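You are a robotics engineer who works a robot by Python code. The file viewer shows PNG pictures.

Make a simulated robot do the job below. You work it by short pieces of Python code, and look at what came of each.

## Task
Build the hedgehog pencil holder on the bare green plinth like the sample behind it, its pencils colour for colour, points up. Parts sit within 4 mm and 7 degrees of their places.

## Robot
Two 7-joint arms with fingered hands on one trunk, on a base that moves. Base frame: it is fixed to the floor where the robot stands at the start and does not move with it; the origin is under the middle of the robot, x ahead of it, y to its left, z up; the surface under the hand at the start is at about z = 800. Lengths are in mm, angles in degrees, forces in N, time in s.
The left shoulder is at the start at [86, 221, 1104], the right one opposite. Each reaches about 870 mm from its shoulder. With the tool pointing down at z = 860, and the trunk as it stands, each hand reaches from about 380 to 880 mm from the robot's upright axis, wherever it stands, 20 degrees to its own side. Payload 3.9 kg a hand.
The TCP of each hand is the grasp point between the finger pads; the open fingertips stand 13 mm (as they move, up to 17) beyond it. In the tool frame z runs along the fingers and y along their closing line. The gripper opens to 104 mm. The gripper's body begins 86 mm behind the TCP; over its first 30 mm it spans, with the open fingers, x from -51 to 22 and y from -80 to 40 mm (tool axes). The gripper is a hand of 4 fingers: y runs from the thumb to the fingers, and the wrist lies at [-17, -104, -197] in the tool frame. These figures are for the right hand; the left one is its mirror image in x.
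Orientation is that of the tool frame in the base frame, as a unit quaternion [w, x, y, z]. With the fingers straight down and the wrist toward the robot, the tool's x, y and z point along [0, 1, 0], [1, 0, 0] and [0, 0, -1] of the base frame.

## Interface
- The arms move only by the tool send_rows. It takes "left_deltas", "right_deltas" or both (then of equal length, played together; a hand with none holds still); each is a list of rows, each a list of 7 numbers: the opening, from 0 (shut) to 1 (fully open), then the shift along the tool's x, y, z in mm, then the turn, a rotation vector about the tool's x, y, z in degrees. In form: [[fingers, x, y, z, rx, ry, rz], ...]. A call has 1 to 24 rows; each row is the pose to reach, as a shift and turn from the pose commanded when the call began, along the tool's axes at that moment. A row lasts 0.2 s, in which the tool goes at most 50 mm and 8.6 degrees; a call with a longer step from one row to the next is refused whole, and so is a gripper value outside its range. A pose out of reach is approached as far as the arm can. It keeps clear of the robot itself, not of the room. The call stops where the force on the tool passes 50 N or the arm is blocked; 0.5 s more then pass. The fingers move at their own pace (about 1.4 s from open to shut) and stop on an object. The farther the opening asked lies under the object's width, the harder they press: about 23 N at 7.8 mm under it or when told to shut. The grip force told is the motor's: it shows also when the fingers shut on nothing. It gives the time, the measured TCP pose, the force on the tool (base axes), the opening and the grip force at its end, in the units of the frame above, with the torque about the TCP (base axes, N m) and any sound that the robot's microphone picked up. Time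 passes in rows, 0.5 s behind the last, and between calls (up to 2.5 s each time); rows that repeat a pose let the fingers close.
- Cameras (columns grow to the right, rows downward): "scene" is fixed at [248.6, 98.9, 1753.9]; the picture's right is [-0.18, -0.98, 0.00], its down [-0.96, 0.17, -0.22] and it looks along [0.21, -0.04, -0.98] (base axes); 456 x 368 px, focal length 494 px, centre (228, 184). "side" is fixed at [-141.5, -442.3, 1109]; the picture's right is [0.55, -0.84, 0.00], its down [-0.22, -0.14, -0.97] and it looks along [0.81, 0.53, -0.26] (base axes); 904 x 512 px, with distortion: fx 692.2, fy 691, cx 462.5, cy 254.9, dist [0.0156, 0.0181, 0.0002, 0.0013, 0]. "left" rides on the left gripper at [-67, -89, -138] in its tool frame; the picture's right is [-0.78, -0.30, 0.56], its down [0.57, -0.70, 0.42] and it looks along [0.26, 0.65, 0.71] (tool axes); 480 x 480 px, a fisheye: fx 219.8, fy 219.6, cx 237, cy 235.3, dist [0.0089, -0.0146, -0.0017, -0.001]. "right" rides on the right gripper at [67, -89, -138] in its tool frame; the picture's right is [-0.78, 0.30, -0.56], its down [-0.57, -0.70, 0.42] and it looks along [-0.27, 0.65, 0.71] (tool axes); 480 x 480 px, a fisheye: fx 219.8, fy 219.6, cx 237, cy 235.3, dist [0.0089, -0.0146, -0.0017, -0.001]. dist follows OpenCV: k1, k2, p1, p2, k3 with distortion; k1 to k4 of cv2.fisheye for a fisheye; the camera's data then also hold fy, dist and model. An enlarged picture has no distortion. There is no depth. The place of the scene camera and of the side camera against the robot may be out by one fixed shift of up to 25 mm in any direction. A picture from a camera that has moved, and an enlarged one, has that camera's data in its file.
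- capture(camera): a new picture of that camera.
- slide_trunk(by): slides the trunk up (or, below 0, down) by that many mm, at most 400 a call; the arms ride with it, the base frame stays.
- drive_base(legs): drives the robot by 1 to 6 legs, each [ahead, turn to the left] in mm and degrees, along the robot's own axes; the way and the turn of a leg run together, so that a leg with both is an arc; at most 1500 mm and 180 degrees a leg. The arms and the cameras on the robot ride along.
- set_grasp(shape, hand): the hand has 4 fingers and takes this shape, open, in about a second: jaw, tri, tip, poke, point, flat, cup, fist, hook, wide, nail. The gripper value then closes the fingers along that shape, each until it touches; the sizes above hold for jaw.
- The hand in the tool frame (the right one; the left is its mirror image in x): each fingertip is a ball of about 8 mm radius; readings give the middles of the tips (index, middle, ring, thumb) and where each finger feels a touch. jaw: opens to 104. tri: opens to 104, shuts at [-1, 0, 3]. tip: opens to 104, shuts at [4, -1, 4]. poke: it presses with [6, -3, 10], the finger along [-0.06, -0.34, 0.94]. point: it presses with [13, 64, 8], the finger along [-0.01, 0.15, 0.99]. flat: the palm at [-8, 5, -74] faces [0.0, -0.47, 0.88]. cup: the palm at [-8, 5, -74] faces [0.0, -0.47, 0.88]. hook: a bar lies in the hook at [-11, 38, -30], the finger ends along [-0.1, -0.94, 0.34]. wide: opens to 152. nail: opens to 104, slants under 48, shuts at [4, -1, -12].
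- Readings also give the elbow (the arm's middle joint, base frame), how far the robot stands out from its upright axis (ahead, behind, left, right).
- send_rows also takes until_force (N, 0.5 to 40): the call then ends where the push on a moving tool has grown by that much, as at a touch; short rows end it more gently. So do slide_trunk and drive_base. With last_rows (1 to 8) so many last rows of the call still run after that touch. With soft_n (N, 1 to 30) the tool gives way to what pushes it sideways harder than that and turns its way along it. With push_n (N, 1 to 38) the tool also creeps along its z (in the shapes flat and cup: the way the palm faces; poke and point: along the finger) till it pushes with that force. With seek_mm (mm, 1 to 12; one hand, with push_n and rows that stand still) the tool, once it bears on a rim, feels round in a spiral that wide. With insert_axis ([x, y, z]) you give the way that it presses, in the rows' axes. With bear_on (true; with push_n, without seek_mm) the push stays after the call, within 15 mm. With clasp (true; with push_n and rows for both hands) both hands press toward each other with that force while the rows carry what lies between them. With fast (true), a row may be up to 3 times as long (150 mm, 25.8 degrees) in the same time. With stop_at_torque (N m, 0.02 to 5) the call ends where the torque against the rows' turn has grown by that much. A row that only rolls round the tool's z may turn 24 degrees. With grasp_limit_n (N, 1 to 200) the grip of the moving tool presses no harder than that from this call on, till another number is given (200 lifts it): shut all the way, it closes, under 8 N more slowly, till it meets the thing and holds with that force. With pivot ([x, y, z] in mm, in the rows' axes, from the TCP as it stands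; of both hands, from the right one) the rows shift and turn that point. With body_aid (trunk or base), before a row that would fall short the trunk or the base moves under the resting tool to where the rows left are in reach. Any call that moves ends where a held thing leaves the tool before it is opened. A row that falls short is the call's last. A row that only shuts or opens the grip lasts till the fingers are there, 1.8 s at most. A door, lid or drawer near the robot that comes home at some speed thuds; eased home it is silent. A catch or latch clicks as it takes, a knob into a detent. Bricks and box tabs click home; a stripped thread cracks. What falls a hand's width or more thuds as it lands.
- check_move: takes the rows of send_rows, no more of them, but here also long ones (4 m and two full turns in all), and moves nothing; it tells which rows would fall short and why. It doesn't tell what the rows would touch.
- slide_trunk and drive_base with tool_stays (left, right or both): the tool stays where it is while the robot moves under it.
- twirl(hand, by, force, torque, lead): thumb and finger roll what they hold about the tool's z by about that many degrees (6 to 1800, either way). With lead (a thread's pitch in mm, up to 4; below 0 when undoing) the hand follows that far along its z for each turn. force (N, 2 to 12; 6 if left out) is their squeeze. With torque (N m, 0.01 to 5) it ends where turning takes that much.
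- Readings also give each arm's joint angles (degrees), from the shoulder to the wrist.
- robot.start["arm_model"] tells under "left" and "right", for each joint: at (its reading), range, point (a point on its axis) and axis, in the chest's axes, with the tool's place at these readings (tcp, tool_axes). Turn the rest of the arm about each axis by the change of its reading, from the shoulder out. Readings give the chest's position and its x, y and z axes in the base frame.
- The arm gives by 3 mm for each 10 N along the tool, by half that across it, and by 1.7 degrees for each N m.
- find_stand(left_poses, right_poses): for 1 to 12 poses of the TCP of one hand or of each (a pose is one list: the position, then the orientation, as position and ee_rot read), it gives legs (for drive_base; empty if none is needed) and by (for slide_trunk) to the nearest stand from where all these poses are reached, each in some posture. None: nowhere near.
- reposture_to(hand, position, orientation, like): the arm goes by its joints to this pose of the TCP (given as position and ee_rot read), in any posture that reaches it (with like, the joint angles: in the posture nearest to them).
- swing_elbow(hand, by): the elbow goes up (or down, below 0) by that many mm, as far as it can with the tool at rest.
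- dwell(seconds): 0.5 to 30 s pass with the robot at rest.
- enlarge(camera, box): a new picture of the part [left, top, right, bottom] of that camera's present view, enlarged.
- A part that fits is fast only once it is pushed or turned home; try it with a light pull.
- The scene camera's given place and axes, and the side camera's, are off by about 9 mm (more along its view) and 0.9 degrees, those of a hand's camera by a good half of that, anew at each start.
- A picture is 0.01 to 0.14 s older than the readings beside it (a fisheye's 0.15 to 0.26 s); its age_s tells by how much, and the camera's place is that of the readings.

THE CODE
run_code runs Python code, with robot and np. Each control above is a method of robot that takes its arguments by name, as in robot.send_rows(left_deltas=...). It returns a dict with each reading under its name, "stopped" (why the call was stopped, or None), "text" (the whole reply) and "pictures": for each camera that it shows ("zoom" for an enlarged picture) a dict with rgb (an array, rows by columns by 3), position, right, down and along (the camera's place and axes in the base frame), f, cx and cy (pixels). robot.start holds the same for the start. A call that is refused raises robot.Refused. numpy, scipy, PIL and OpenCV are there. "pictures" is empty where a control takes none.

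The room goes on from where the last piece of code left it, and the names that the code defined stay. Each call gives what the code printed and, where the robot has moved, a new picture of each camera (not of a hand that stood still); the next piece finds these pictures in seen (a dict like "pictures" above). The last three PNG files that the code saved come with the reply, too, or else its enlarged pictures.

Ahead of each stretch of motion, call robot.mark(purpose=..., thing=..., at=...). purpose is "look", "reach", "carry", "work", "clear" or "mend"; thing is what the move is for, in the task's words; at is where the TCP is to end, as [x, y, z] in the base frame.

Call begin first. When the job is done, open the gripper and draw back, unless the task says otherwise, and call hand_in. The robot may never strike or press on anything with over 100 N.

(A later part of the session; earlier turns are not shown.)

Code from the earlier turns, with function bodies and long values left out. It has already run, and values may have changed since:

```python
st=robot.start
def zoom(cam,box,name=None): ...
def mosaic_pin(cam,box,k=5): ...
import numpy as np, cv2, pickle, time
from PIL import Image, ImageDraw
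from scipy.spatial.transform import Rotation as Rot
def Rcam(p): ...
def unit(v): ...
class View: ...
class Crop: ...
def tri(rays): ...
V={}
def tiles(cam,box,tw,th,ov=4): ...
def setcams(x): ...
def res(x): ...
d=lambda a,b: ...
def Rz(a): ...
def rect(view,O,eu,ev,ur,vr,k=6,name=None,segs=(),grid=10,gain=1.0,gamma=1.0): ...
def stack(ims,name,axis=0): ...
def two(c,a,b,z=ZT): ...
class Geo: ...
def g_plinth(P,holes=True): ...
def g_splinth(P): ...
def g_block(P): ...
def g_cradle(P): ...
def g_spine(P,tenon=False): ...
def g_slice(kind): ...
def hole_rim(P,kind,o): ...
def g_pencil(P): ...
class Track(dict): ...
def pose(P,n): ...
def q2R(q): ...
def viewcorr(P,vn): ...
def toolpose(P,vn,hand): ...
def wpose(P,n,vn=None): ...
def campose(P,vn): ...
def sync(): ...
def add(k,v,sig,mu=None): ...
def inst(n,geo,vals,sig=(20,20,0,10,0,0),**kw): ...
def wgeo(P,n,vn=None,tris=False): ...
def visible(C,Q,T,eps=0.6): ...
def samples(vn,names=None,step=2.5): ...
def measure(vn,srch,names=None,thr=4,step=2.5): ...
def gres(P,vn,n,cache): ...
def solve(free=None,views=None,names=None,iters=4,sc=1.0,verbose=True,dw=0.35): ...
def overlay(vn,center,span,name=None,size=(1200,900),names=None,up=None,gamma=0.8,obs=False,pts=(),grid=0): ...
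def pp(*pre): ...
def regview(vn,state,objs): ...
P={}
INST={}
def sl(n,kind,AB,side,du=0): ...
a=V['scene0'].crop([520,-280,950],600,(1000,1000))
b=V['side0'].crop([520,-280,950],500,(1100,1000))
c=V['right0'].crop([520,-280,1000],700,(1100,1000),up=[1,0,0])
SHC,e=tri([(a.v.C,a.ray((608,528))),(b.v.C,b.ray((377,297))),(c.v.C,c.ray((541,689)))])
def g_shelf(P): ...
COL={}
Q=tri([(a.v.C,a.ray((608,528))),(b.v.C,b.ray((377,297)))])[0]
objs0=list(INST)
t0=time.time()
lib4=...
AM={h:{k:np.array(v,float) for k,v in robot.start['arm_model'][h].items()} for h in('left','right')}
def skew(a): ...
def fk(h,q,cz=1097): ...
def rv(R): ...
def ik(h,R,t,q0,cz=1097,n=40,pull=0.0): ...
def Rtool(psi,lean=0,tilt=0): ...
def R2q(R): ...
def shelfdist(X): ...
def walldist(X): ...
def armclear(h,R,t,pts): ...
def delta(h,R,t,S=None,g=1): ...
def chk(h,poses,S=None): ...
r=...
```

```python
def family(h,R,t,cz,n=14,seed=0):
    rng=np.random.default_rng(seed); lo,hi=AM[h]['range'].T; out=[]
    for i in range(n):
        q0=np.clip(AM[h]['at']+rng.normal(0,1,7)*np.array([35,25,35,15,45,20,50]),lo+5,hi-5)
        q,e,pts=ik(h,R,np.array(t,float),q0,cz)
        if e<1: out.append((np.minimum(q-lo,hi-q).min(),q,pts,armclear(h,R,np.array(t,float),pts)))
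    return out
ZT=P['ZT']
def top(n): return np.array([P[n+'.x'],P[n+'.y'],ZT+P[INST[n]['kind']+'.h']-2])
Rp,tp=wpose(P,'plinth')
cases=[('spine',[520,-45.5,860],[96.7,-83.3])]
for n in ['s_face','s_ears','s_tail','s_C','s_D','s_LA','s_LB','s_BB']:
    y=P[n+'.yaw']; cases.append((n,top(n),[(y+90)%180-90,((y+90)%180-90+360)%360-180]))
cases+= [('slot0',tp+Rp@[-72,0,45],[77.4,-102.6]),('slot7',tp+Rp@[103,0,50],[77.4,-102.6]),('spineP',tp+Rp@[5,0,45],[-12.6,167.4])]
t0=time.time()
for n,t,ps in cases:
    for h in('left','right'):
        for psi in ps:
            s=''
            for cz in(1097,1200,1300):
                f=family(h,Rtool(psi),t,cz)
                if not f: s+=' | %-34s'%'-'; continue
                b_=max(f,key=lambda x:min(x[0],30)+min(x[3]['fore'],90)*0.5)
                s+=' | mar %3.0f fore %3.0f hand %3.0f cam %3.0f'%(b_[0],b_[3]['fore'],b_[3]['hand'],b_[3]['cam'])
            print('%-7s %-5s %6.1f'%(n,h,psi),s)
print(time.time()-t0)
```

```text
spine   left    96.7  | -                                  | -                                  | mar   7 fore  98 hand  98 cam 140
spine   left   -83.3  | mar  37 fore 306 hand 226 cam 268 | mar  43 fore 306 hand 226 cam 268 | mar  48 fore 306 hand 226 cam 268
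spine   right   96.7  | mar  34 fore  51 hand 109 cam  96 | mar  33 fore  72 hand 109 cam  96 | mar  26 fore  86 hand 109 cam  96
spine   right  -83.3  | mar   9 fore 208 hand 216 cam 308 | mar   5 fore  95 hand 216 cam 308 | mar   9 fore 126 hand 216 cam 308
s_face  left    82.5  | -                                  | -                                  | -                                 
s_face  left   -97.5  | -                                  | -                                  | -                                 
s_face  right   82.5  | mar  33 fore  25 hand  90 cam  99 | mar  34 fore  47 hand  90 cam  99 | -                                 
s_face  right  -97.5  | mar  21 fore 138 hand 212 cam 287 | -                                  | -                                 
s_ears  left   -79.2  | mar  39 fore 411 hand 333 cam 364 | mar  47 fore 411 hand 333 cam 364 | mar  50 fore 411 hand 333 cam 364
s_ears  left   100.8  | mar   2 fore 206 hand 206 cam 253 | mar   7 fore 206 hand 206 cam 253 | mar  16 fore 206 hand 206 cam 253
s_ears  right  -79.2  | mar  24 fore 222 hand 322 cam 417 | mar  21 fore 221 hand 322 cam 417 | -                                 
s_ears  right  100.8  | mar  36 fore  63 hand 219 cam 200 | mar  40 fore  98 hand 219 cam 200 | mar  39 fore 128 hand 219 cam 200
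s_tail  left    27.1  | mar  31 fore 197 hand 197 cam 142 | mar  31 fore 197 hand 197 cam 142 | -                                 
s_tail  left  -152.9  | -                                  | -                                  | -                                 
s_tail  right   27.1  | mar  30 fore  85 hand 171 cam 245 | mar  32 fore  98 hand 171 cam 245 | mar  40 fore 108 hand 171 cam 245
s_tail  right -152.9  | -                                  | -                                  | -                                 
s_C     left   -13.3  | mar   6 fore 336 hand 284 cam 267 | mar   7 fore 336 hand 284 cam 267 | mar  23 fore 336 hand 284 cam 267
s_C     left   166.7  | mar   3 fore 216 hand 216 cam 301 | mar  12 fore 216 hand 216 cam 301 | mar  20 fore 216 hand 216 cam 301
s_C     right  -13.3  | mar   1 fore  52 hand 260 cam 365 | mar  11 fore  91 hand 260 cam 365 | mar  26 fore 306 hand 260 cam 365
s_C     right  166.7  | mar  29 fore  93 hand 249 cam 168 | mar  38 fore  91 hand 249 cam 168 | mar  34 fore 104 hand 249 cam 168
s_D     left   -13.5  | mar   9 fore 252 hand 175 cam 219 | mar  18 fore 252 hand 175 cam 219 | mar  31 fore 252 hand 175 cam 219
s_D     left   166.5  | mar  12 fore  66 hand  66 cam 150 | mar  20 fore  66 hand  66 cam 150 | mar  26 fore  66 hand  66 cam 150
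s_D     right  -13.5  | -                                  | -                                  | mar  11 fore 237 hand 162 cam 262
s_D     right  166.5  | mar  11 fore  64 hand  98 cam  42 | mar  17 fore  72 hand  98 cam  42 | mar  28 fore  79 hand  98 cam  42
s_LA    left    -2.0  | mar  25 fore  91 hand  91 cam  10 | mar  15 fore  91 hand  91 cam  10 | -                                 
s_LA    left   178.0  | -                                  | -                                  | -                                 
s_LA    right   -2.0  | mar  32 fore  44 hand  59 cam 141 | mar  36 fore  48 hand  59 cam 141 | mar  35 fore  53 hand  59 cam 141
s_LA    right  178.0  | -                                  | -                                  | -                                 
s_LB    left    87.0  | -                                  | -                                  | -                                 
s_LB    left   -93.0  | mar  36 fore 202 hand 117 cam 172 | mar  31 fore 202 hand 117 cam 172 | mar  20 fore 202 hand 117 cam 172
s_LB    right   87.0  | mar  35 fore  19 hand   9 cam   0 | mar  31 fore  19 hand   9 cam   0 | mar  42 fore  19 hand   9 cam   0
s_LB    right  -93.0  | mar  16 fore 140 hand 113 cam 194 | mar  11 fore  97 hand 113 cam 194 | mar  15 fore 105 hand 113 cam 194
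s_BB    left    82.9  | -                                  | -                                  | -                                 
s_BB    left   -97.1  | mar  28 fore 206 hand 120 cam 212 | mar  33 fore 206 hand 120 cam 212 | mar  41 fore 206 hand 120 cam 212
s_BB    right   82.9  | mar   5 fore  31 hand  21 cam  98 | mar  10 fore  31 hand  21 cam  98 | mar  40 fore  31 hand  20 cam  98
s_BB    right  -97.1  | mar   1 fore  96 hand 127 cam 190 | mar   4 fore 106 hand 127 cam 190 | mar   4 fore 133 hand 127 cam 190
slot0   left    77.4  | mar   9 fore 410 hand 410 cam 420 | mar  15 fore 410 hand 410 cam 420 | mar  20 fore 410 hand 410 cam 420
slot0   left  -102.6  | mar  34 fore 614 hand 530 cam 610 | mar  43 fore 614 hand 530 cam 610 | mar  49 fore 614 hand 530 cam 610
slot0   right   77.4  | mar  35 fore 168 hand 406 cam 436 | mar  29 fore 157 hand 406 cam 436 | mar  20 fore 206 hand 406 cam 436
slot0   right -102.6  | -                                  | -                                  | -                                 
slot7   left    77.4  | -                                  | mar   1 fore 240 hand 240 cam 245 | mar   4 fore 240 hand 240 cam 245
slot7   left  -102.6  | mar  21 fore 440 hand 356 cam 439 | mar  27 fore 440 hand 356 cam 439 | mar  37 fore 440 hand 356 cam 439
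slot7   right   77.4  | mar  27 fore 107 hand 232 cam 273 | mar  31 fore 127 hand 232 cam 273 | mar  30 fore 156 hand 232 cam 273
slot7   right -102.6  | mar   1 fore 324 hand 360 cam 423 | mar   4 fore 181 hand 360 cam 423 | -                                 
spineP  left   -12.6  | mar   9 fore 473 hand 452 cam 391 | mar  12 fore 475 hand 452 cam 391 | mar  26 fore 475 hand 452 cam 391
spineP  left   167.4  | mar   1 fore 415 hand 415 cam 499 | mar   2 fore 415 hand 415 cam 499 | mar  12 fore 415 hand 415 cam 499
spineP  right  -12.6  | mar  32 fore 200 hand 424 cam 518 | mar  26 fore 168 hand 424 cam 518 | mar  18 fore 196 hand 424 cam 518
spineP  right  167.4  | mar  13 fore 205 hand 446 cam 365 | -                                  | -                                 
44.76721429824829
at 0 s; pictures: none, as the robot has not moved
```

```python
def cont(h,poses,q,cz,pull=0.02,show=True):
    out=[]; R0,t0,_,_=fk(h,q,cz); lo,hi=AM[h]['range'].T
    for name,R,t in poses:
        t=np.array(t,float); w=rv(R0.T@R); n=max(2,int(max(np.linalg.norm(t-t0)/30,np.degrees(np.linalg.norm(w))/6)))
        for s in np.arange(1,n+1)/n:
            q,e,pts=ik(h,R0@Rot.from_rotvec(w*s).as_matrix(),t0+(t-t0)*s,q,cz,n=3,pull=pull)
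        q,e,pts=ik(h,R,t,q,cz); m=np.minimum(q-lo,hi-q); c=armclear(h,R,t,pts)
        if show and name: print('%-8s err %5.1f mar %3.0f(j%d) q %s elbow %s fore %3.0f hand %3.0f cam %3.0f'%(name,e,m.min(),m.argmin()+1,np.round(q).astype(int),np.round(pts[3]).astype(int),c['fore'],c['hand'],c['cam']))
        R0,t0=R,t
    return q
GZ=dict(face=21,ears=24,mid=32,light=37,big=42,tail=24)
def gp(n): return np.array([P[n+'.x'],P[n+'.y'],ZT+GZ[INST[n]['kind']]+4])
def slot(i,z): return tp+Rp@[15.4+(i-3.5)*25,0,z]
print(Rtool(0,20)[:,2])
for cz in(1220,1290):
    print('cz',cz)
    cont('right',[('',Rtool(60),[540,-80,1000]),('spine',Rtool(96.7),[524,-45,838]),('spineP',Rtool(-12.6),slot(3.3,21)),('face',Rtool(-7.5),gp('s_face')),('slot0',Rtool(-12.6),slot(0,25)),('ears',Rtool(10.8),gp('s_ears')),('slot1',Rtool(-12.6),slot(1,28)),
      ('C',Rtool(76.7),gp('s_C')),('slot2',Rtool(-12.6),slot(2,36)),('tailT',Rtool(27),top('s_tail')),('slot7T',Rtool(77.4),slot(7,48)),
      ('pen',Rtool(25),[614,253,880]),('pen',Rtool(-65),[570,130,880]),('pn2',Rtool(-12.6,0,24),slot(2,90)+Rp@[0,-40,0]),('pf2',Rtool(-12.6,0,-24),slot(2,90)+Rp@[0,40,0]),('pn6',Rtool(-12.6,0,24),slot(6,90)+Rp@[0,-40,0]),('pf6',Rtool(-12.6,0,-24),slot(6,90)+Rp@[0,40,0])],st['right_joint angles'],cz)
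    print()
    cont('left',[('tail',Rtool(-62.9,25),gp('s_tail')),('slot7',Rtool(-12.6,25),slot(7,28)),('D',Rtool(-103.5),gp('s_D')),('slot6',Rtool(-12.6),slot(6,36)),('LA',Rtool(-92,25),gp('s_LA')),('slot5',Rtool(-12.6,25),slot(5,41)),
      ('LB',Rtool(-3,-25),gp('s_LB')),('slot3',Rtool(-12.6,-25),slot(3,41)),('BB',Rtool(-7),gp('s_BB')),('slot4',Rtool(-12.6),slot(4,46)),
      ('pen',Rtool(-65),[614,253,880]),('pn2',Rtool(-12.6,0,24),slot(2,90)+Rp@[0,-40,0]),('pf2',Rtool(-12.6,0,-24),slot(2,90)+Rp@[0,40,0])],st['left_joint angles'],cz)
print(Rtool(0,0,24)[:,2])
```

```text
[ 0.    0.34 -0.94]
cz 1220
spine    err   0.0 mar  48(j4) q [ 63  50 -78  96 106 -47 -52] elbow [ 321 -380 1163] fore  33 hand 110 cam  97
spineP   err   0.0 mar  18(j2) q [ 51  -5 -79  77  11 -95 102] elbow [ 289 -139 1037] fore 167 hand 419 cam 513
face     err   0.0 mar  52(j6) q [ 50  33 -66  79  24 -63  74] elbow [ 312 -321 1074] fore  10 hand 167 cam 252
slot0    err   7.8 mar   1(j2) q [ 64 -22 -81  48  23 -84 103] elbow [ 276  -48 1090] fore 242 hand 500 cam 593
ears     err   0.0 mar  51(j2) q [ 55  28 -78  90  23 -64  76] elbow [ 327 -292 1082] fore  62 hand 252 cam 335
slot1    err   0.0 mar   8(j2) q [ 61 -15 -81  60  21 -89 104] elbow [ 290  -79 1076] fore 207 hand 475 cam 569
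C        err   0.0 mar  15(j4) q [  64   56 -102  129   33  -32   34] elbow [ 305 -403 1171] fore 102 hand 165 cam 236
slot2    err   0.0 mar  13(j2) q [ 57 -10 -79  70  17 -93 103] elbow [ 296 -107 1061] fore 182 hand 451 cam 545
tailT    err   0.0 mar  54(j2) q [ 62  31 -73  69  52 -42  34] elbow [ 345 -300 1119] fore  43 hand 171 cam 245
slot7T   err   0.0 mar  33(j4) q [ 61  38 -81 111  56 -44  13] elbow [ 335 -330 1124] fore  78 hand 232 cam 273
pen      err   0.0 mar  14(j2) q [ 72  -9 -75  45  38 -54  56] elbow [ 326  -90 1124] fore 189 hand 438 cam 514
pen      err   0.0 mar   6(j2) q [  69  -17  -66   39   30 -106  130] elbow [ 302  -62 1114] fore 221 hand 392 cam 496
pn2      err   0.0 mar  15(j2) q [  62   -8  -65   75   41 -100   97] elbow [ 314 -109 1085] fore 171 hand 450 cam 539
pf2      err   0.0 mar  15(j2) q [ 70  -8 -92  72  12 -98 115] elbow [ 323 -103 1105] fore 175 hand 450 cam 547
pn6      err   0.0 mar  10(j6) q [  54   11  -67  103   42 -105  102] elbow [ 324 -211 1061] fore 106 hand 352 cam 442
pf6      err   0.0 mar   9(j6) q [  65   12  -94   98    7 -106  117] elbow [ 345 -201 1096] fore 100 hand 352 cam 452

tail     err   0.0 mar  42(j2) q [ 58  19 -71  63  40 -37  -3] elbow [ 339  246 1087] fore 287 hand 247 cam 243
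slot7    err   0.0 mar  22(j4) q [ 21  39 -66 122  -9 -93  53] elbow [ 190  377 1002] fore 309 hand 307 cam 257
D        err   0.0 mar  25(j4) q [ 45  31 -77 119  57 -56 -13] elbow [ 294  317 1048] fore 214 hand 151 cam 258
slot6    err   0.0 mar  13(j4) q [ 10  53 -48 131  10 -68  55] elbow [ 134  437 1034] fore 407 hand 380 cam 325
LA       err   0.0 mar  22(j2) q [ 73  -1 -75  40  84 -33 -53] elbow [ 345  127 1130] fore 182 hand 106 cam 158
slot5    err   0.0 mar  16(j4) q [ 28  54 -70 128   0 -88  60] elbow [ 206  430 1063] fore 353 hand 353 cam 300
LB       err   0.0 mar  32(j2) q [ 41   9 -61  79  12 -55  81] elbow [ 279  216 1010] fore 175 hand 146 cam  78
slot3    err   0.0 mar  18(j4) q [  8  80 -43 126  49 -26  53] elbow [ 116  503 1155] fore 555 hand 494 cam 454
BB       err   0.0 mar  22(j6) q [ 32  10 -75 105  -4 -93  78] elbow [236 232 978] fore 178 hand 124 cam 124
slot4    err   0.0 mar  12(j4) q [ 12  67 -48 132  18 -59  59] elbow [ 136  478 1095] fore 454 hand 429 cam 370
pen      err   0.0 mar  57(j4) q [ 46  64 -52  87 102 -54 -45] elbow [ 253  447 1154] fore 608 hand 538 cam 545
pn2      err   0.0 mar  11(j4) q [ 42  85 -61 133  65 -66  51] elbow [ 182  495 1218] fore 494 hand 478 cam 410
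pf2      err   0.0 mar  18(j4) q [  8  81 -50 126 -21 -35  94] elbow [ 114  503 1155] fore 511 hand 478 cam 420
cz 1290
spine    err   0.0 mar  58(j4) q [ 60  44 -82  86 106 -43 -59] elbow [ 325 -357 1202] fore  49 hand 110 cam  97
spineP   err   0.0 mar  12(j2) q [ 39 -11 -76  63  -2 -85  98] elbow [ 242 -122 1073] fore 217 hand 419 cam 513
face     err   0.0 mar  46(j2) q [ 43  23 -62  66  15 -56  71] elbow [ 292 -286 1103] fore  38 hand 167 cam 252
slot0    err 130.5 mar   1(j2) q [ 65 -22 -97  33  35 -72 108] elbow [ 273  -50 1155] fore 261 hand 465 cam 593
ears     err   0.0 mar  48(j2) q [ 63  25 -97  80  24 -51  91] elbow [ 345 -269 1173] fore 100 hand 252 cam 335
slot1    err   0.0 mar   3(j2) q [ 63 -20 -94  48  29 -77 110] elbow [ 277  -61 1147] fore 248 hand 475 cam 569
C        err   0.0 mar  28(j3) q [  71   47 -119  115    7  -19   62] elbow [ 334 -363 1241] fore 110 hand 165 cam 236
slot2    err   0.0 mar  11(j2) q [ 57 -12 -89  59  21 -83 109] elbow [ 287  -97 1128] fore 210 hand 451 cam 545
tailT    err   0.0 mar  49(j2) q [ 65  26 -91  58  57 -28  40] elbow [ 352 -269 1190] fore  88 hand 171 cam 245
slot7T   err   0.0 mar  42(j4) q [  69   34 -100  102   50  -27   24] elbow [ 353 -304 1216] fore 122 hand 232 cam 273
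pen      err   0.5 mar   1(j2) q [ 75 -22 -99  21  62 -37  55] elbow [ 287  -39 1190] fore 277 hand 438 cam 514
pen      err 205.0 mar   1(j2) q [ 73 -22 -87   3  52 -85 124] elbow [ 287  -39 1189] fore 264 hand 368 cam 496
pn2      err 787.8 mar   1(j6) q [  91  -21  -31   33   78 -114 -171] elbow [ 309  -27 1282] fore 331 hand 450 cam 539
pf2      err 331.3 mar   1(j2) q [ 122  -22 -139   75   79  -61 -171] elbow [ 278    3 1352] fore 388 hand 444 cam 547
pn6      err 362.3 mar   1(j7) q [ 117    8 -124  104   90  -38 -171] elbow [ 347 -113 1404] fore 318 hand 344 cam 442
pf6      err 171.9 mar   1(j2) q [ 135  -22 -140   98   74  -54 -171] elbow [ 250   16 1393] fore 372 hand 352 cam 452

tail     err   0.0 mar  34(j2) q [ 57  11 -75  47  41 -26  -5] elbow [ 329  208 1139] fore 287 hand 247 cam 243
slot7    err   0.0 mar  32(j6) q [ 13  34 -65 111 -18 -83  52] elbow [ 152  357 1045] fore 309 hand 307 cam 257
D        err   0.0 mar  35(j4) q [ 43  28 -83 109  55 -48 -17] elbow [ 285  308 1105] fore 214 hand 151 cam 258
slot6    err   0.0 mar  24(j4) q [  4  45 -49 120   2 -60  52] elbow [ 108  412 1072] fore 407 hand 380 cam 325
LA       err  56.5 mar  18(j2) q [ 64  -5 -75  35  84 -28 -60] elbow [ 322  119 1160] fore 182 hand 106 cam 158
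slot5    err   0.0 mar  28(j4) q [ 14  43 -62 116 -13 -80  53] elbow [ 153  399 1073] fore 353 hand 353 cam 300
LB       err   0.0 mar  23(j2) q [ 33   0 -55  65   3 -45  74] elbow [ 243  181 1055] fore 175 hand 146 cam  78
slot3    err   0.0 mar  28(j4) q [  5  68 -44 116  46 -25  44] elbow [ 109  483 1165] fore 555 hand 494 cam 454
BB       err   0.0 mar  28(j2) q [ 17   5 -70  93 -17 -81  70] elbow [ 167  214 1015] fore 178 hand 124 cam 124
slot4    err   0.0 mar  22(j4) q [  3  54 -45 122   9 -55  51] elbow [ 104  443 1103] fore 454 hand 429 cam 370
pen      err   0.0 mar  63(j5) q [ 43  57 -54  79 101 -50 -51] elbow [ 260  428 1191] fore 608 hand 538 cam 545
pn2      err   0.0 mar  17(j4) q [ 35  78 -64 127  54 -62  51] elbow [ 187  488 1242] fore 494 hand 478 cam 410
pf2      err   0.0 mar  29(j4) q [  0  66 -45 115 -29 -29  90] elbow [  92  478 1152] fore 511 hand 478 cam 420
[-0.41  0.   -0.91]
at 0 s; pictures: none, as the robot has not moved
```

```python
for cz in(1200,1240,1280):
    f=family('right',Rtool(96.7),[524,-45,838],cz,n=40); f=[x for x in f if x[1][5]<0]; f.sort(key=lambda x:x[2][3][2])
    print(cz)
    for m,q,pts,c in f[::4]+f[-1:]: print('  mar %.0f'%m,np.round(q),np.round(pts[3]),'fore %.0f'%c['fore'])
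for cz in(1220,1250):
    print(cz)
    cont('left',[('face',Rtool(-7.5),gp('s_face')),('slot0',Rtool(-12.6),slot(0,25)),('ears',Rtool(10.8),gp('s_ears')),('slot1',Rtool(-12.6),slot(1,28)),('C',Rtool(-103.3),gp('s_C')),('slot2',Rtool(-12.6),slot(2,36)),('LA',Rtool(-92,28),gp('s_LA')),('slot5',Rtool(-12.6,28),slot(5,41))],st['left_joint angles'],cz)
full={c:View(c,tiles(c,b,tw,th,0),state=st) for c,b,tw,th in[('scene',[0,0,456,368],152,123),('side',[0,0,904,512],452,256)]}
for c,vn in(('scene','scene0'),('side','side0')): full[c].R,full[c].C=V[vn].R,V[vn].C
segs=[]
for h in('left','right'):
    R,t,pts,ax=fk(h,st[h+'_joint angles']); segs+=[(pts[1],pts[3]),(pts[3],pts[5]),(pts[5],t)]
    for s in(0,.3,.6,.8,1):
        c0=pts[3]+(pts[5]-pts[3])*s; a=unit(pts[5]-pts[3]); u=unit(np.cross(a,[0,0,1])); w=np.cross(a,u)
        ring=[c0+45*(np.cos(k)*u+np.sin(k)*w) for k in np.linspace(0,2*np.pi,17)]; segs+=[(ring[i],ring[i+1],(255,0,0)) for i in range(16)]
full['scene'].crop([450,60,800],1000,(1300,1050),up=[1,-0.18,0]).show('a',segs,grid=0); full['side'].crop([500,-20,900],1050,(1300,800)).show('b',segs,grid=0)
```

```text
1200
  mar 12 [  24.    1.  -11.   93.   44. -103.  -64.] [ 219. -210.  948.] fore 61
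  mar 46 [ 47.  45. -56.  98.  90. -63. -48.] [ 292. -380. 1078.] fore 4
  mar 46 [ 56.  49. -66.  98.  98. -55. -49.] [ 307. -386. 1117.] fore 16
  mar 46 [ 63.  51. -75.  98. 105. -50. -50.] [ 318. -385. 1146.] fore 26
  mar 46 [ 66.  52. -79.  98. 108. -47. -51.] [ 323. -383. 1160.] fore 32
  mar 46 [ 74.  52. -89.  98. 116. -42. -54.] [ 334. -374. 1191.] fore 43
  mar 43 [ 78.  52. -94.  97. 121. -39. -57.] [ 339. -367. 1207.] fore 49
  mar 34 [  85.   50. -102.   96.  130.  -36.  -62.] [ 347. -353. 1231.] fore 57
  mar 1 [ 100.   42. -120.   90.  163.  -31.  -83.] [ 362. -299. 1284.] fore 79
  mar 1 [ 100.   42. -120.   90.  163.  -31.  -83.] [ 362. -299. 1284.] fore 79
1240
  mar 15 [  23.   -2.   -9.   88.   40. -100.  -70.] [ 209. -197.  984.] fore 67
  mar 50 [ 46.  43. -59.  94.  90. -59. -52.] [ 291. -372. 1107.] fore 16
  mar 50 [ 54.  47. -69.  94.  98. -52. -52.] [ 308. -377. 1143.] fore 26
  mar 50 [ 61.  48. -78.  94. 105. -47. -54.] [ 321. -375. 1171.] fore 36
  mar 50 [ 64.  49. -82.  94. 108. -44. -55.] [ 327. -372. 1184.] fore 41
  mar 48 [ 72.  49. -91.  93. 116. -39. -58.] [ 338. -363. 1211.] fore 51
  mar 44 [ 75.  48. -94.  93. 120. -38. -60.] [ 343. -358. 1222.] fore 54
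  mar 29 [  84.   46. -105.   91.  135.  -33.  -68.] [ 356. -336. 1256.] fore 66
  mar 1 [  95.   39. -120.   85.  163.  -30.  -86.] [ 369. -292. 1293.] fore 82
1280
  mar 18 [ 22.  -5.  -7.  82.  35. -96. -76.] [ 204. -184. 1023.] fore 72
  mar 56 [ 45.  40. -61.  88.  90. -56. -56.] [ 290. -360. 1135.] fore 26
  mar 56 [ 53.  43. -72.  88.  98. -49. -56.] [ 310. -364. 1169.] fore 37
  mar 56 [ 59.  44. -80.  88. 105. -44. -58.] [ 322. -362. 1192.] fore 45
  mar 55 [ 63.  45. -85.  88. 109. -42. -59.] [ 330. -358. 1207.] fore 50
  mar 48 [ 68.  45. -91.  87. 116. -38. -62.] [ 340. -351. 1227.] fore 57
  mar 44 [ 71.  44. -95.  87. 120. -36. -64.] [ 345. -346. 1237.] fore 60
  mar 1 [  89.   35. -119.   80.  163.  -30.  -89.] [ 373. -284. 1301.] fore 84
  mar 1 [  89.   35. -119.   80.  163.  -30.  -89.] [ 373. -284. 1301.] fore 84
1220
face     err   0.0 mar  31(j2) q [ 61   8 -72  56  28 -56  66] elbow [ 338  189 1085] fore 201 hand 201 cam 118
slot0    err   0.0 mar  19(j4) q [ 20  86 -59 125  23 -36  65] elbow [ 135  505 1186] fore 549 hand 528 cam 464
ears     err   0.0 mar  37(j6) q [ 42  32 -66  96  14 -78  84] elbow [ 285  329 1045] fore 283 hand 283 cam 212
slot1    err   0.0 mar  17(j4) q [ 19  83 -57 127  22 -41  65] elbow [ 137  503 1172] fore 525 hand 503 cam 440
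C        err   0.0 mar  16(j4) q [ 58  60 -86 128  81 -39 -30] elbow [ 285  424 1167] fore 352 hand 274 cam 372
slot2    err   0.0 mar  14(j4) q [ 21  81 -59 130  20 -45  67] elbow [ 145  500 1166] fore 501 hand 478 cam 417
LA       err   0.0 mar  26(j2) q [ 78   3 -92  46  92 -23 -44] elbow [ 357  138 1153] fore 180 hand 105 cam 157
slot5    err   0.0 mar  15(j4) q [ 42  57 -84 129   4 -90  69] elbow [ 247  430 1106] fore 344 hand 344 cam 296
1250
face     err   0.0 mar  28(j2) q [ 59   5 -73  50  27 -52  66] elbow [ 330  175 1106] fore 201 hand 201 cam 118
slot0    err   0.0 mar  24(j4) q [ 19  82 -61 120  18 -34  66] elbow [ 138  501 1196] fore 549 hand 528 cam 464
ears     err   0.0 mar  41(j6) q [ 40  30 -67  91  12 -74  84] elbow [ 277  322 1063] fore 283 hand 283 cam 212
slot1    err   0.0 mar  22(j4) q [ 18  79 -60 122  17 -39  67] elbow [ 140  498 1183] fore 525 hand 503 cam 440
C        err   0.0 mar  20(j4) q [ 64  58 -97 124  81 -31 -30] elbow [ 303  409 1209] fore 352 hand 274 cam 372
slot2    err   0.0 mar  19(j4) q [ 20  78 -62 125  16 -43  69] elbow [ 147  495 1178] fore 501 hand 478 cam 417
LA       err   0.0 mar  19(j2) q [ 76  -4 -91  34 101 -23 -57] elbow [ 341  111 1166] fore 180 hand 105 cam 157
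slot5    err   0.0 mar  20(j4) q [ 38  55 -84 124   0 -87  69] elbow [ 239  425 1117] fore 344 hand 344 cam 296
at 0 s; pictures: a.png, b.png
```

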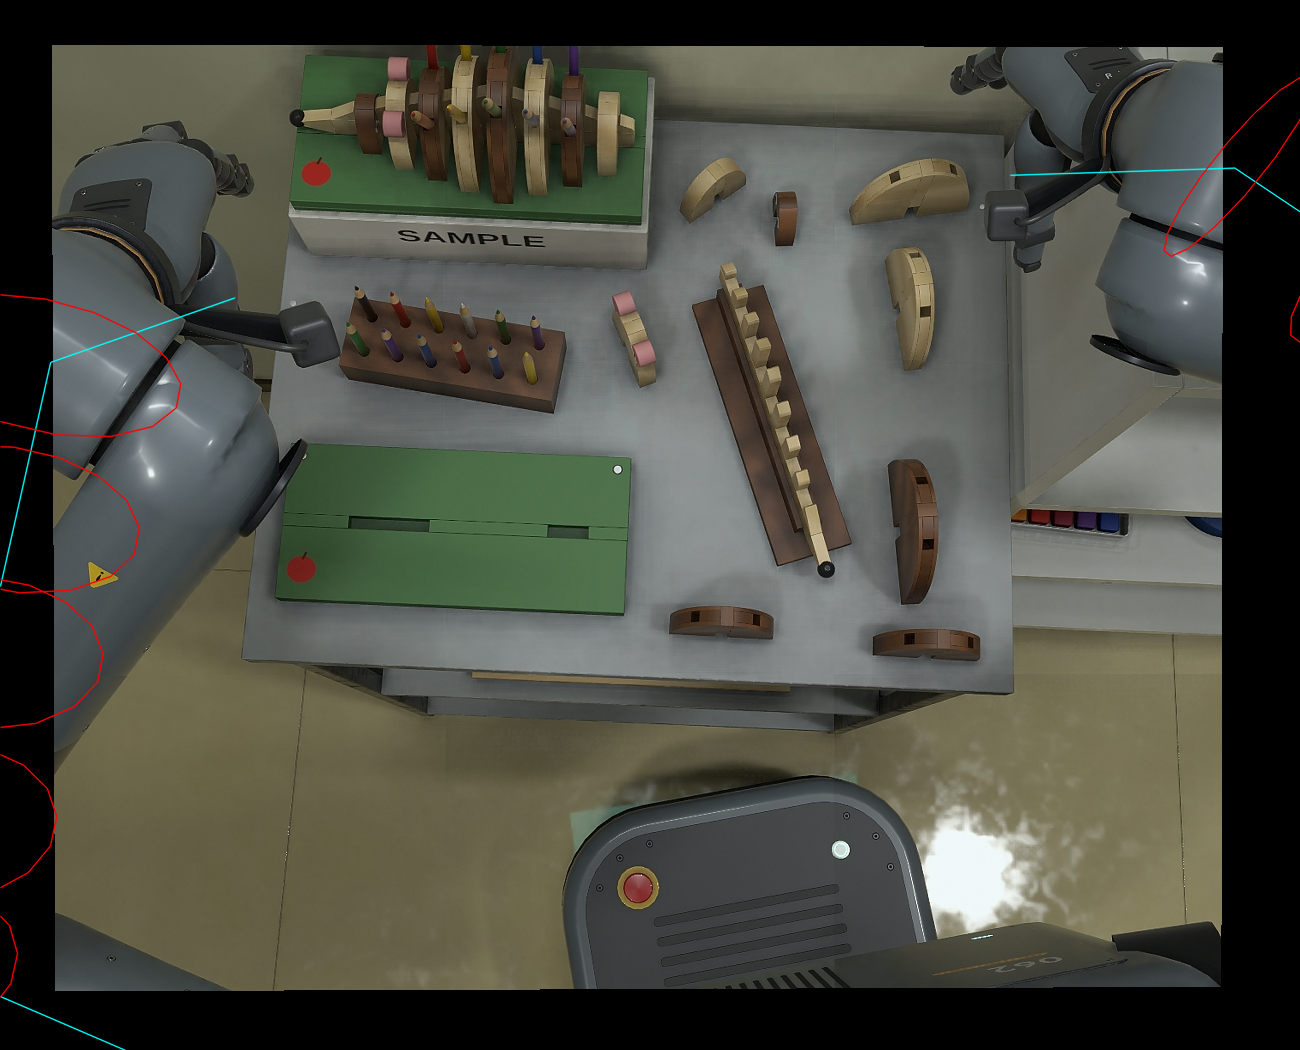

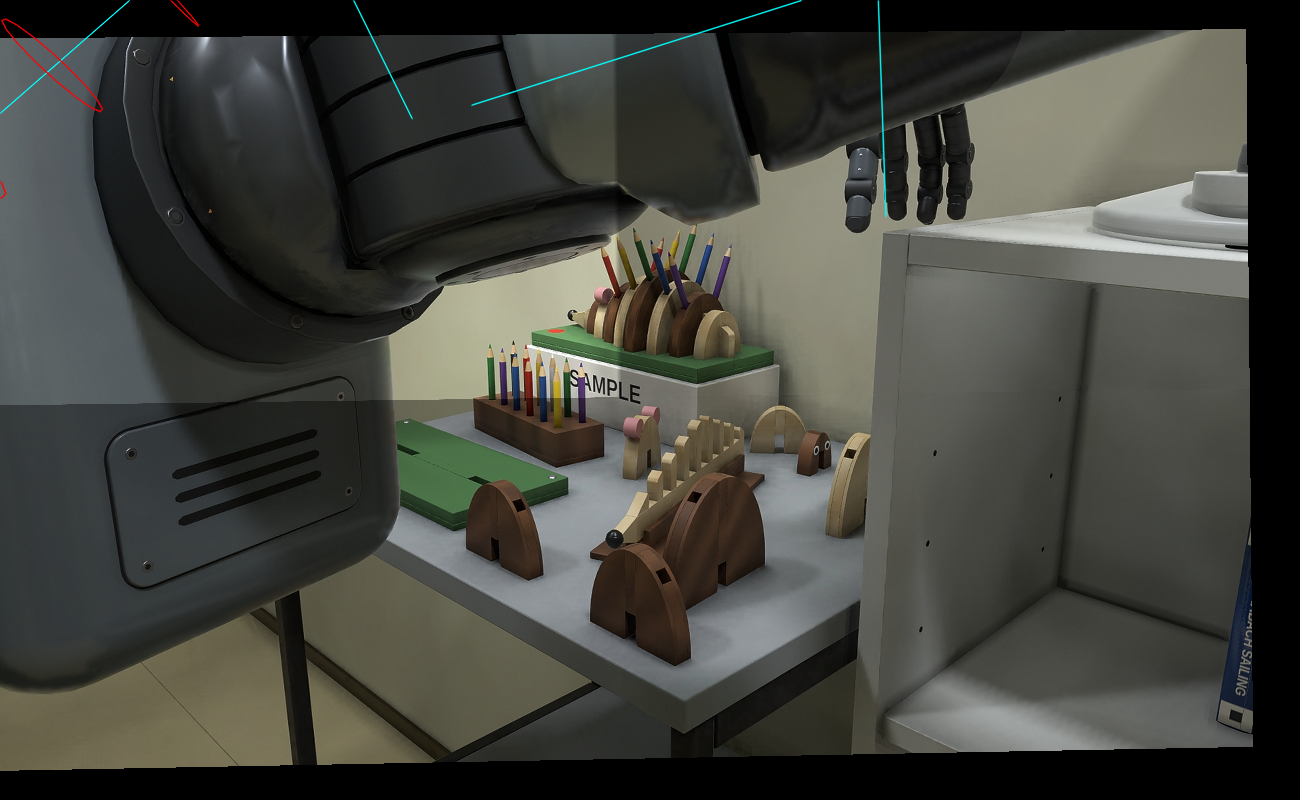

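```python
def links(h,q,cz):
    R,t,pts,ax=fk(h,q,cz); m=1 if h=='right' else -1
    a5=unit(ax[4]); e=pts[4]+a5*((pts[3]-pts[4])@a5); w=pts[4]+a5*((pts[5]-pts[4])@a5); o=unit(w-pts[5])
    T=lambda x,y,z:t+R@np.array([x*m,y,z])
    return dict(upper=(pts[2],pts[3],58),fore=(e,w,45),wrist=(pts[5]+o*70,pts[5]-o*5,45),hand=(pts[5],T(-14,-25,-100),48),cam=(T(67,-89,-138),T(72,-100,-150),22))
def clear(h,q,cz):
    s=np.linspace(0,1,20)[:,None]
    return {k:round(float(shelfdist(a+(b-a)*s).min()-r)) for k,(a,b,r) in links(h,q,cz).items()}
segs=[]
for h in('left','right'):
    for k,(a_,b_,r) in links(h,st[h+'_joint angles'],1097).items():
        a=unit(b_-a_); u=unit(np.cross(a,V['scene0'].C-(a_+b_)/2))
        segs+=[(a_+r*u,b_+r*u),(a_-r*u,b_-r*u),(a_+r*u,a_-r*u),(b_+r*u,b_-r*u)]
full['scene'].crop([450,60,800],1100,(1100,850),up=[1,-0.18,0]).show('a',segs,grid=0)
for cz in(1240,1320):
    f=family('right',Rtool(96.7),[524,-45,838],cz,n=40); f=[x for x in f if x[1][5]<0]; f.sort(key=lambda x:x[2][3][2])
    print(cz)
    for m,q,pts,c in f[::5]+f[-1:]: print('  mar %.0f'%m,np.round(q),np.round(pts[3]),clear('right',q,cz))
for cz in(1240,1320,1400):
    for lean in(-15,0,15):
        print(cz,lean)
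        cont('left',[('spine',Rtool(-83.3,lean),[524,-45,838]),('',Rtool(-130,lean),[500,100,920]),('spineP',Rtool(-192.6,lean),slot(3.3,21))],st['left_joint angles'],cz,pull=0.05)
```

```text
1240
  mar 15 [  23.   -2.   -9.   88.   40. -100.  -70.] [ 209. -197.  984.] {'upper': 163, 'fore': 50, 'wrist': 62, 'hand': 62, 'cam': 63}
  mar 50 [ 48.  44. -61.  94.  92. -57. -52.] [ 295. -374. 1116.] {'upper': 61, 'fore': -14, 'wrist': 63, 'hand': 62, 'cam': 63}
  mar 50 [ 57.  47. -72.  94. 100. -50. -53.] [ 313. -376. 1153.] {'upper': 73, 'fore': 3, 'wrist': 63, 'hand': 62, 'cam': 63}
  mar 50 [ 64.  49. -82.  94. 108. -44. -55.] [ 326. -372. 1183.] {'upper': 92, 'fore': 16, 'wrist': 63, 'hand': 62, 'cam': 63}
  mar 48 [ 72.  49. -91.  93. 116. -39. -58.] [ 338. -363. 1211.] {'upper': 114, 'fore': 30, 'wrist': 63, 'hand': 62, 'cam': 63}
  mar 44 [ 75.  48. -95.  93. 120. -37. -60.] [ 343. -357. 1223.] {'upper': 124, 'fore': 36, 'wrist': 63, 'hand': 62, 'cam': 63}
  mar 3 [  94.   39. -119.   86.  161.  -30.  -85.] [ 368. -295. 1291.] {'upper': 188, 'fore': 79, 'wrist': 62, 'hand': 62, 'cam': 63}
  mar 1 [  95.   39. -120.   85.  163.  -30.  -86.] [ 369. -292. 1293.] {'upper': 190, 'fore': 80, 'wrist': 62, 'hand': 62, 'cam': 63}
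1320
  mar 15 [ 22.  -8.  -3.  74.  32. -92. -82.] [ 205. -173. 1065.] {'upper': 173, 'fore': 62, 'wrist': 62, 'hand': 62, 'cam': 63}
  mar 61 [ 47.  38. -68.  81.  94. -51. -61.] [ 298. -347. 1174.] {'upper': 103, 'fore': 14, 'wrist': 63, 'hand': 62, 'cam': 63}
  mar 63 [ 53.  40. -76.  81. 101. -45. -62.] [ 314. -347. 1199.] {'upper': 115, 'fore': 26, 'wrist': 63, 'hand': 62, 'cam': 63}
  mar 54 [ 60.  40. -85.  81. 110. -41. -64.] [ 328. -343. 1223.] {'upper': 130, 'fore': 37, 'wrist': 63, 'hand': 62, 'cam': 63}
  mar 47 [ 64.  40. -91.  80. 117. -37. -66.] [ 339. -336. 1240.] {'upper': 143, 'fore': 46, 'wrist': 63, 'hand': 62, 'cam': 63}
  mar 7 [  82.   33. -115.   74.  157.  -30.  -89.] [ 371. -283. 1301.] {'upper': 197, 'fore': 83, 'wrist': 62, 'hand': 62, 'cam': 63}
  mar 2 [  83.   31. -118.   73.  162.  -30.  -92.] [ 373. -276. 1305.] {'upper': 201, 'fore': 86, 'wrist': 62, 'hand': 62, 'cam': 63}
1240 -15
spine    err   0.0 mar  48(j2) q [ 47  25 -54  79  85 -66 -33] elbow [ 310  290 1076] fore 324 hand 235 cam 278
spineP   err   0.0 mar   9(j6) q [  62   42  -81   90   93 -106 -126] elbow [ 334  346 1160] fore 359 hand 359 cam 455
1240 0
spine    err   0.0 mar  50(j4) q [ 45  32 -60  94  70 -55 -26] elbow [ 297  323 1076] fore 308 hand 227 cam 268
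spineP   err   0.0 mar  12(j6) q [  57   47  -73   91   96 -103 -137] elbow [ 315  373 1153] fore 409 hand 409 cam 493
1240 15
spine    err   0.0 mar  41(j4) q [ 43  36 -68 103  47 -46 -15] elbow [ 284  345 1075] fore 291 hand 218 cam 264
spineP   err   0.0 mar  15(j6) q [  54   50  -68   88  104 -100 -151] elbow [ 302  391 1153] fore 461 hand 440 cam 527
1320 -15
spine    err   0.0 mar  41(j2) q [ 46  18 -56  64  86 -60 -44] elbow [ 304  256 1139] fore 324 hand 235 cam 278
spineP   err   0.0 mar  15(j6) q [  57   33  -84   76   86 -100 -131] elbow [ 329  314 1198] fore 359 hand 359 cam 455
1320 0
spine    err   0.0 mar  49(j2) q [ 43  26 -64  81  70 -47 -34] elbow [ 290  300 1136] fore 308 hand 227 cam 268
spineP   err   0.0 mar  18(j6) q [  54   39  -78   78   91  -97 -144] elbow [ 316  343 1198] fore 409 hand 409 cam 493
1320 15
spine    err   0.0 mar  53(j4) q [ 41  31 -73  91  45 -36 -18] elbow [ 277  325 1134] fore 291 hand 218 cam 264
spineP   err   0.0 mar  14(j7) q [  53   42  -76   75  101  -93 -158] elbow [ 310  359 1205] fore 461 hand 440 cam 527
1400 -15
spine    err   0.0 mar  23(j4) q [ 52   0 -53  25  93 -58 -69] elbow [ 309  161 1231] fore 324 hand 235 cam 278
spineP   err   0.0 mar  21(j6) q [  51   20  -85   54   80  -94 -141] elbow [ 315  259 1232] fore 359 hand 359 cam 455
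1400 0
spine    err   0.0 mar  40(j2) q [ 42  17 -68  63  77 -40 -47] elbow [ 286  257 1200] fore 308 hand 227 cam 268
spineP   err   0.0 mar  19(j7) q [  51   26  -81   57   87  -91 -153] elbow [ 313  291 1240] fore 409 hand 409 cam 493
1400 15
spine    err   0.0 mar  47(j2) q [ 40  24 -80  74  48 -24 -22] elbow [ 276  290 1198] fore 291 hand 218 cam 264
spineP   err   0.0 mar   3(j7) q [  51   29  -80   53   98  -89 -169] elbow [ 314  302 1246] fore 461 hand 440 cam 527
at 0 s; pictures: a.png
```

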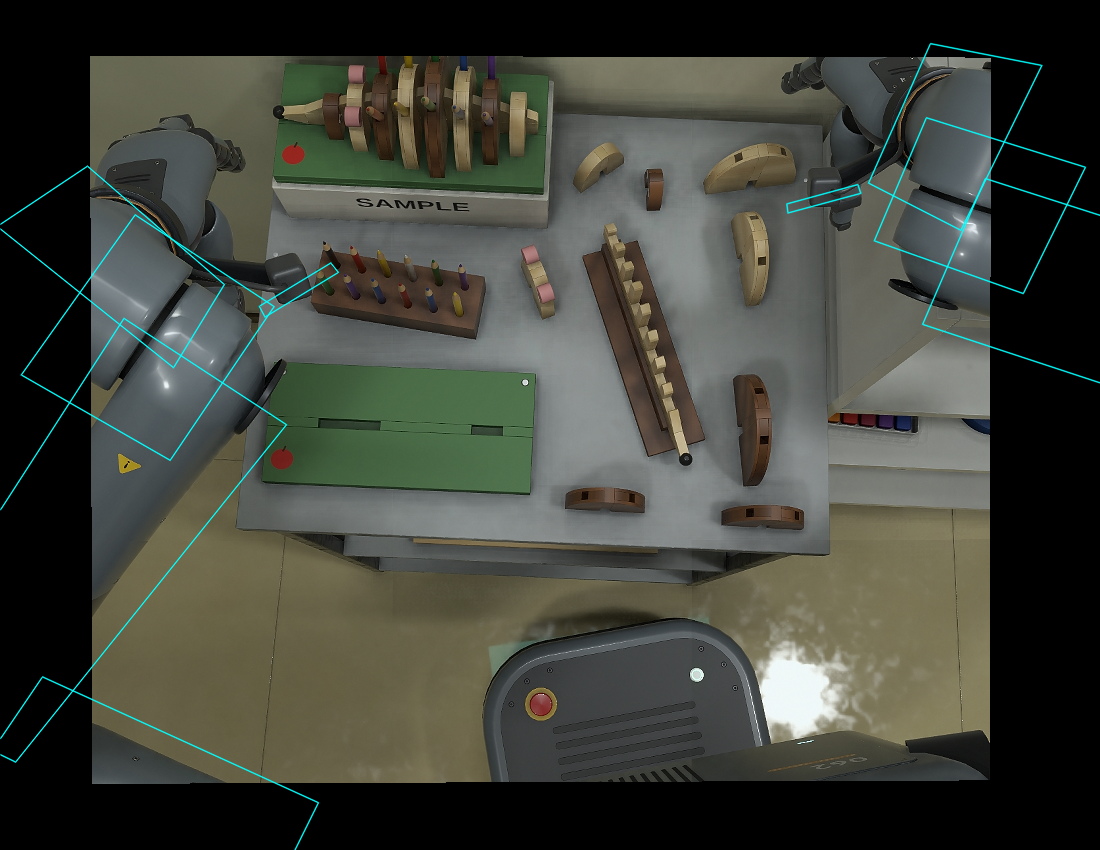

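```python
lib5=r'''
LOG=[]
def keep(r,show=True):
    global S
    S={k:v for k,v in r.items() if k!='pictures'}; LOG.append(S)
    if show: rep()
    return r
def tcp(h='left'): return q2R(S[h+'_ee_rot']),np.array(S[h+'_position'],float)
def rep(h='left'):
    R,t=tcp(h)
    print('t',S.get('t'),'stop',S.get('stopped'),'pos',t,'psi %.2f'%np.degrees(np.arctan2(R[1,1],R[0,1])),'z-axis',np.round(R[:,2],3).tolist(),'F',S[h+'_wrist_force'],'T',S[h+'_wrist_torque'],'open',S[h+'_opening'],'grip',S[h+'_gripper_force'])
    print('   tips',S[h+'_fingertips'],'q',S[h+'_joint angles'],'elbow',S[h+'_elbow'],'chest',S['chest position'],{k:v for k,v in S.items() if any(w in k for w in('touch','sound','feel','mean','short','heard','left the'))})
'''
open('lib5.py','w').write(lib5); exec(lib5)
robot.mark(purpose='reach',thing='spine of the hedgehog',at=[542,272,1120])
r=keep(robot.slide_trunk(by=145,tool_stays='left')); print(r['text'])
```

```text
t 2.7 stop None pos [ 541.6  272.  1120.1] psi 0.00 z-axis [0.0, 0.0, -1.0] F [0.0, -0.4, -0.3] T [0.0, 0.01, 0.0] open 103.5 grip 0.0
   tips [[-11.7, 59.5, 3.7], [10.4, 59.2, 3.7], [34.0, 60.0, -0.1], [0.2, -60.1, 0.7]] q [26.5, 71.8, -12.6, 129.6, 58.2, -85.8, 48.8] elbow [180.2, 488.0, 1176.5] chest [0.1, 0.0, 1239.4] {}
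t: 2.7
left_position: [541.6, 272.0, 1120.1]
left_ee_rot: [0.0, 0.707, 0.707, 0.0]
left_wrist_force: [0.0, -0.4, -0.3]
left_wrist_torque: [0.0, 0.01, 0.0]
left_opening: 103.5
left_gripper_force: 0.0
left_shape: jaw
left_fingertips: [[-11.7, 59.5, 3.7], [10.4, 59.2, 3.7], [34.0, 60.0, -0.1], [0.2, -60.1, 0.7]]
left_joint angles: [26.5, 71.8, -12.6, 129.6, 58.2, -85.8, 48.8]
left_elbow: [180.2, 488.0, 1176.5]
right_position: [572.9, -181.7, 1193.5]
right_ee_rot: [-0.002, 0.707, 0.707, 0.002]
right_wrist_force: [-0.5, -0.1, -0.1]
right_wrist_torque: [-0.03, 0.05, 0.04]
right_opening: 103.5
right_gripper_force: 0.1
right_shape: jaw
right_fingertips: [[11.9, 58.4, 3.4], [-10.8, 59.9, 3.2], [-35.1, 59.9, 0.1], [0.4, -59.6, 0.6]]
right_joint angles: [89.8, 83.4, -71.1, 124.2, 76.2, -73.2, 65.7]
right_elbow: [234.5, -453.6, 1342.5]
trunk travel left (down, up): [-695.0, 245.0]
robot x, y, heading: [0.9, 2.2, 0.0]
stands out: [651.0, 235.0, 563.0, 527.0]
chest position: [0.1, 0.0, 1239.4]
chest axes: [[1.0, 0.0, -0.0001], [0.0, 1.0, -0.0001], [0.0001, 0.0001, 1.0]]
at 3 s; pictures: scene, right, side
```

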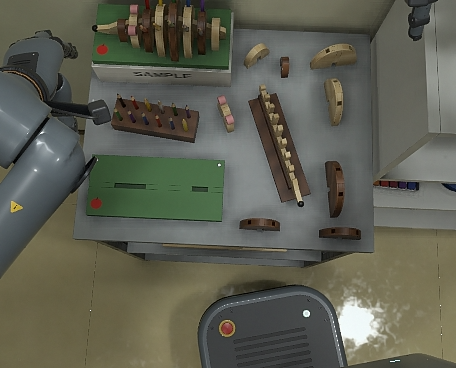

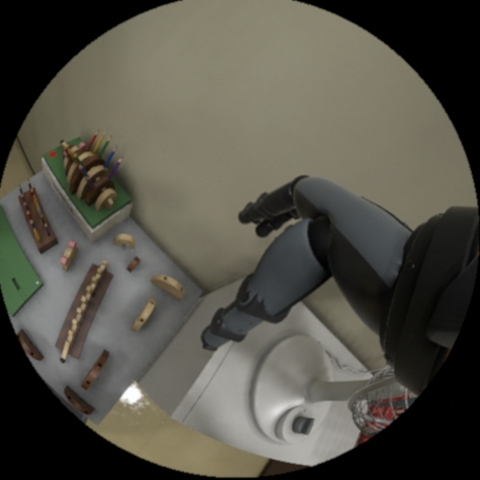

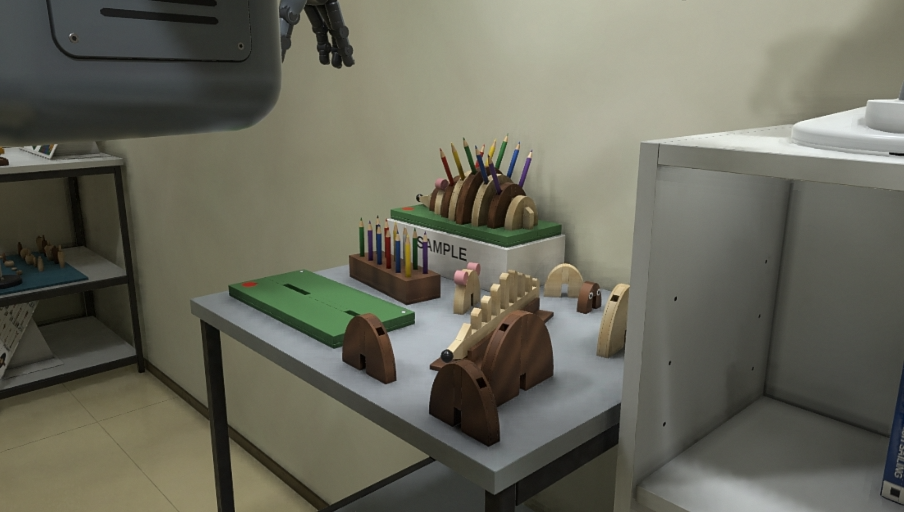

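```python
def ck(poses,h='left'):
    r=chk(h,poses,S); print('  ',r['text'].split('\n'+h+' fingertips')[0][:600])
up=lambda p,d:np.array(p)+[0,0,d]
print('spine'); ck([(Rtool(-83.3),[524,-45,900]),(Rtool(-83.3),[524,-45,838]),(Rtool(-83.3),[524,-45,900]),(Rtool(-140),[500,80,930]),(Rtool(-192.6),slot(3.3,60)),(Rtool(-192.6),slot(3.3,21))])
for n,psi,lean,i in[('s_face',-7.5,0,0),('s_ears',10.8,0,1),('s_C',-103.3,0,2),('s_LB',-3,-25,3),('s_tail',-62.9,25,7),('s_D',-103.5,0,6),('s_LA',-92,28,5),('s_BB',-7,0,4)]:
    print(n); ck([(Rtool(psi,lean),up(gp(n),80)),(Rtool(psi,lean),gp(n)),(Rtool(psi,lean),up(gp(n),100)),(Rtool(-12.6,lean),slot(i,110)),(Rtool(-12.6,lean),slot(i,30))])
V['side1']=View('side',tiles('side',[222,255,420,350],150,85)); regview('side1',S,objs0)
V['right1']=View('right',tiles('right',[2,130,200,420],64,64,8)); regview('right1',S,objs0)
for s in(2,1):
    for vn in('side1','right1'): measure(vn,s)
    solve(iters=2)
pp('left','right','sh','ZT','plinth','spine','pl')
```

```text
spine
   left hand would fall short: row 5, 6 (row 5: joint 6, 7 at its end (1 is at the shoulder); short by 31.0 mm and 73.0 degrees; another posture of the arm reaches the last pose; with body_aid the robot looks for a place from which the rows are in reach)
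s_face
   every row is in reach
s_ears
   every row is in reach
s_C
   every row is in reach
s_LB
   every row is in reach
s_tail
   every row is in reach
s_D
   every row is in reach
s_LA
   every row is in reach
s_BB
   every row is in reach
n 16683 par 273 median |r| {'scene0': 0.063, 'side0': 0.053, 'left0': 0.083, 'right0': 0.081, 'side1': 0.078, 'right1': 0.12}
n 16661 par 273 median |r| {'scene0': 0.064, 'side0': 0.053, 'left0': 0.085, 'right0': 0.079, 'side1': 0.073, 'right1': 0.103}
left c0=0.06(0.12) c1=0.23(0.10) c2=0.26(0.14) c3=3.87(1.56) c4=0.71(1.53) c5=2.56(2.12)
right c0=-0.26(0.11) c1=-0.12(0.09) c2=-0.18(0.13) c3=0.11(1.55) c4=-3.35(1.53) c5=-4.49(2.11)
sh 0=-0.61(3.72) 1=10.71(3.52) 2=-1.37(3.82)
ZT =802.15(2.00)
plinth x=470.81(1.86) y=205.66(1.53) z=817.61(1.99) yaw=-102.62(0.17)
spine x=528.87(1.81) y=-44.21(1.50) z=15.39(0.17) yaw=6.68(0.17) rx=-0.09(0.09) ry=0.01(0.05)
pl L=259.54(0.52) W=119.80(0.24) H=16.00(2.00) mw=9.89(0.12) a0=-80.61(0.34) a1=-19.74(0.31) b0=69.21(0.30) b1=100.13(0.33)
at 3 s; pictures: scene, side, 186_zoom.png, 187_zoom.png, 188_zoom.png
```

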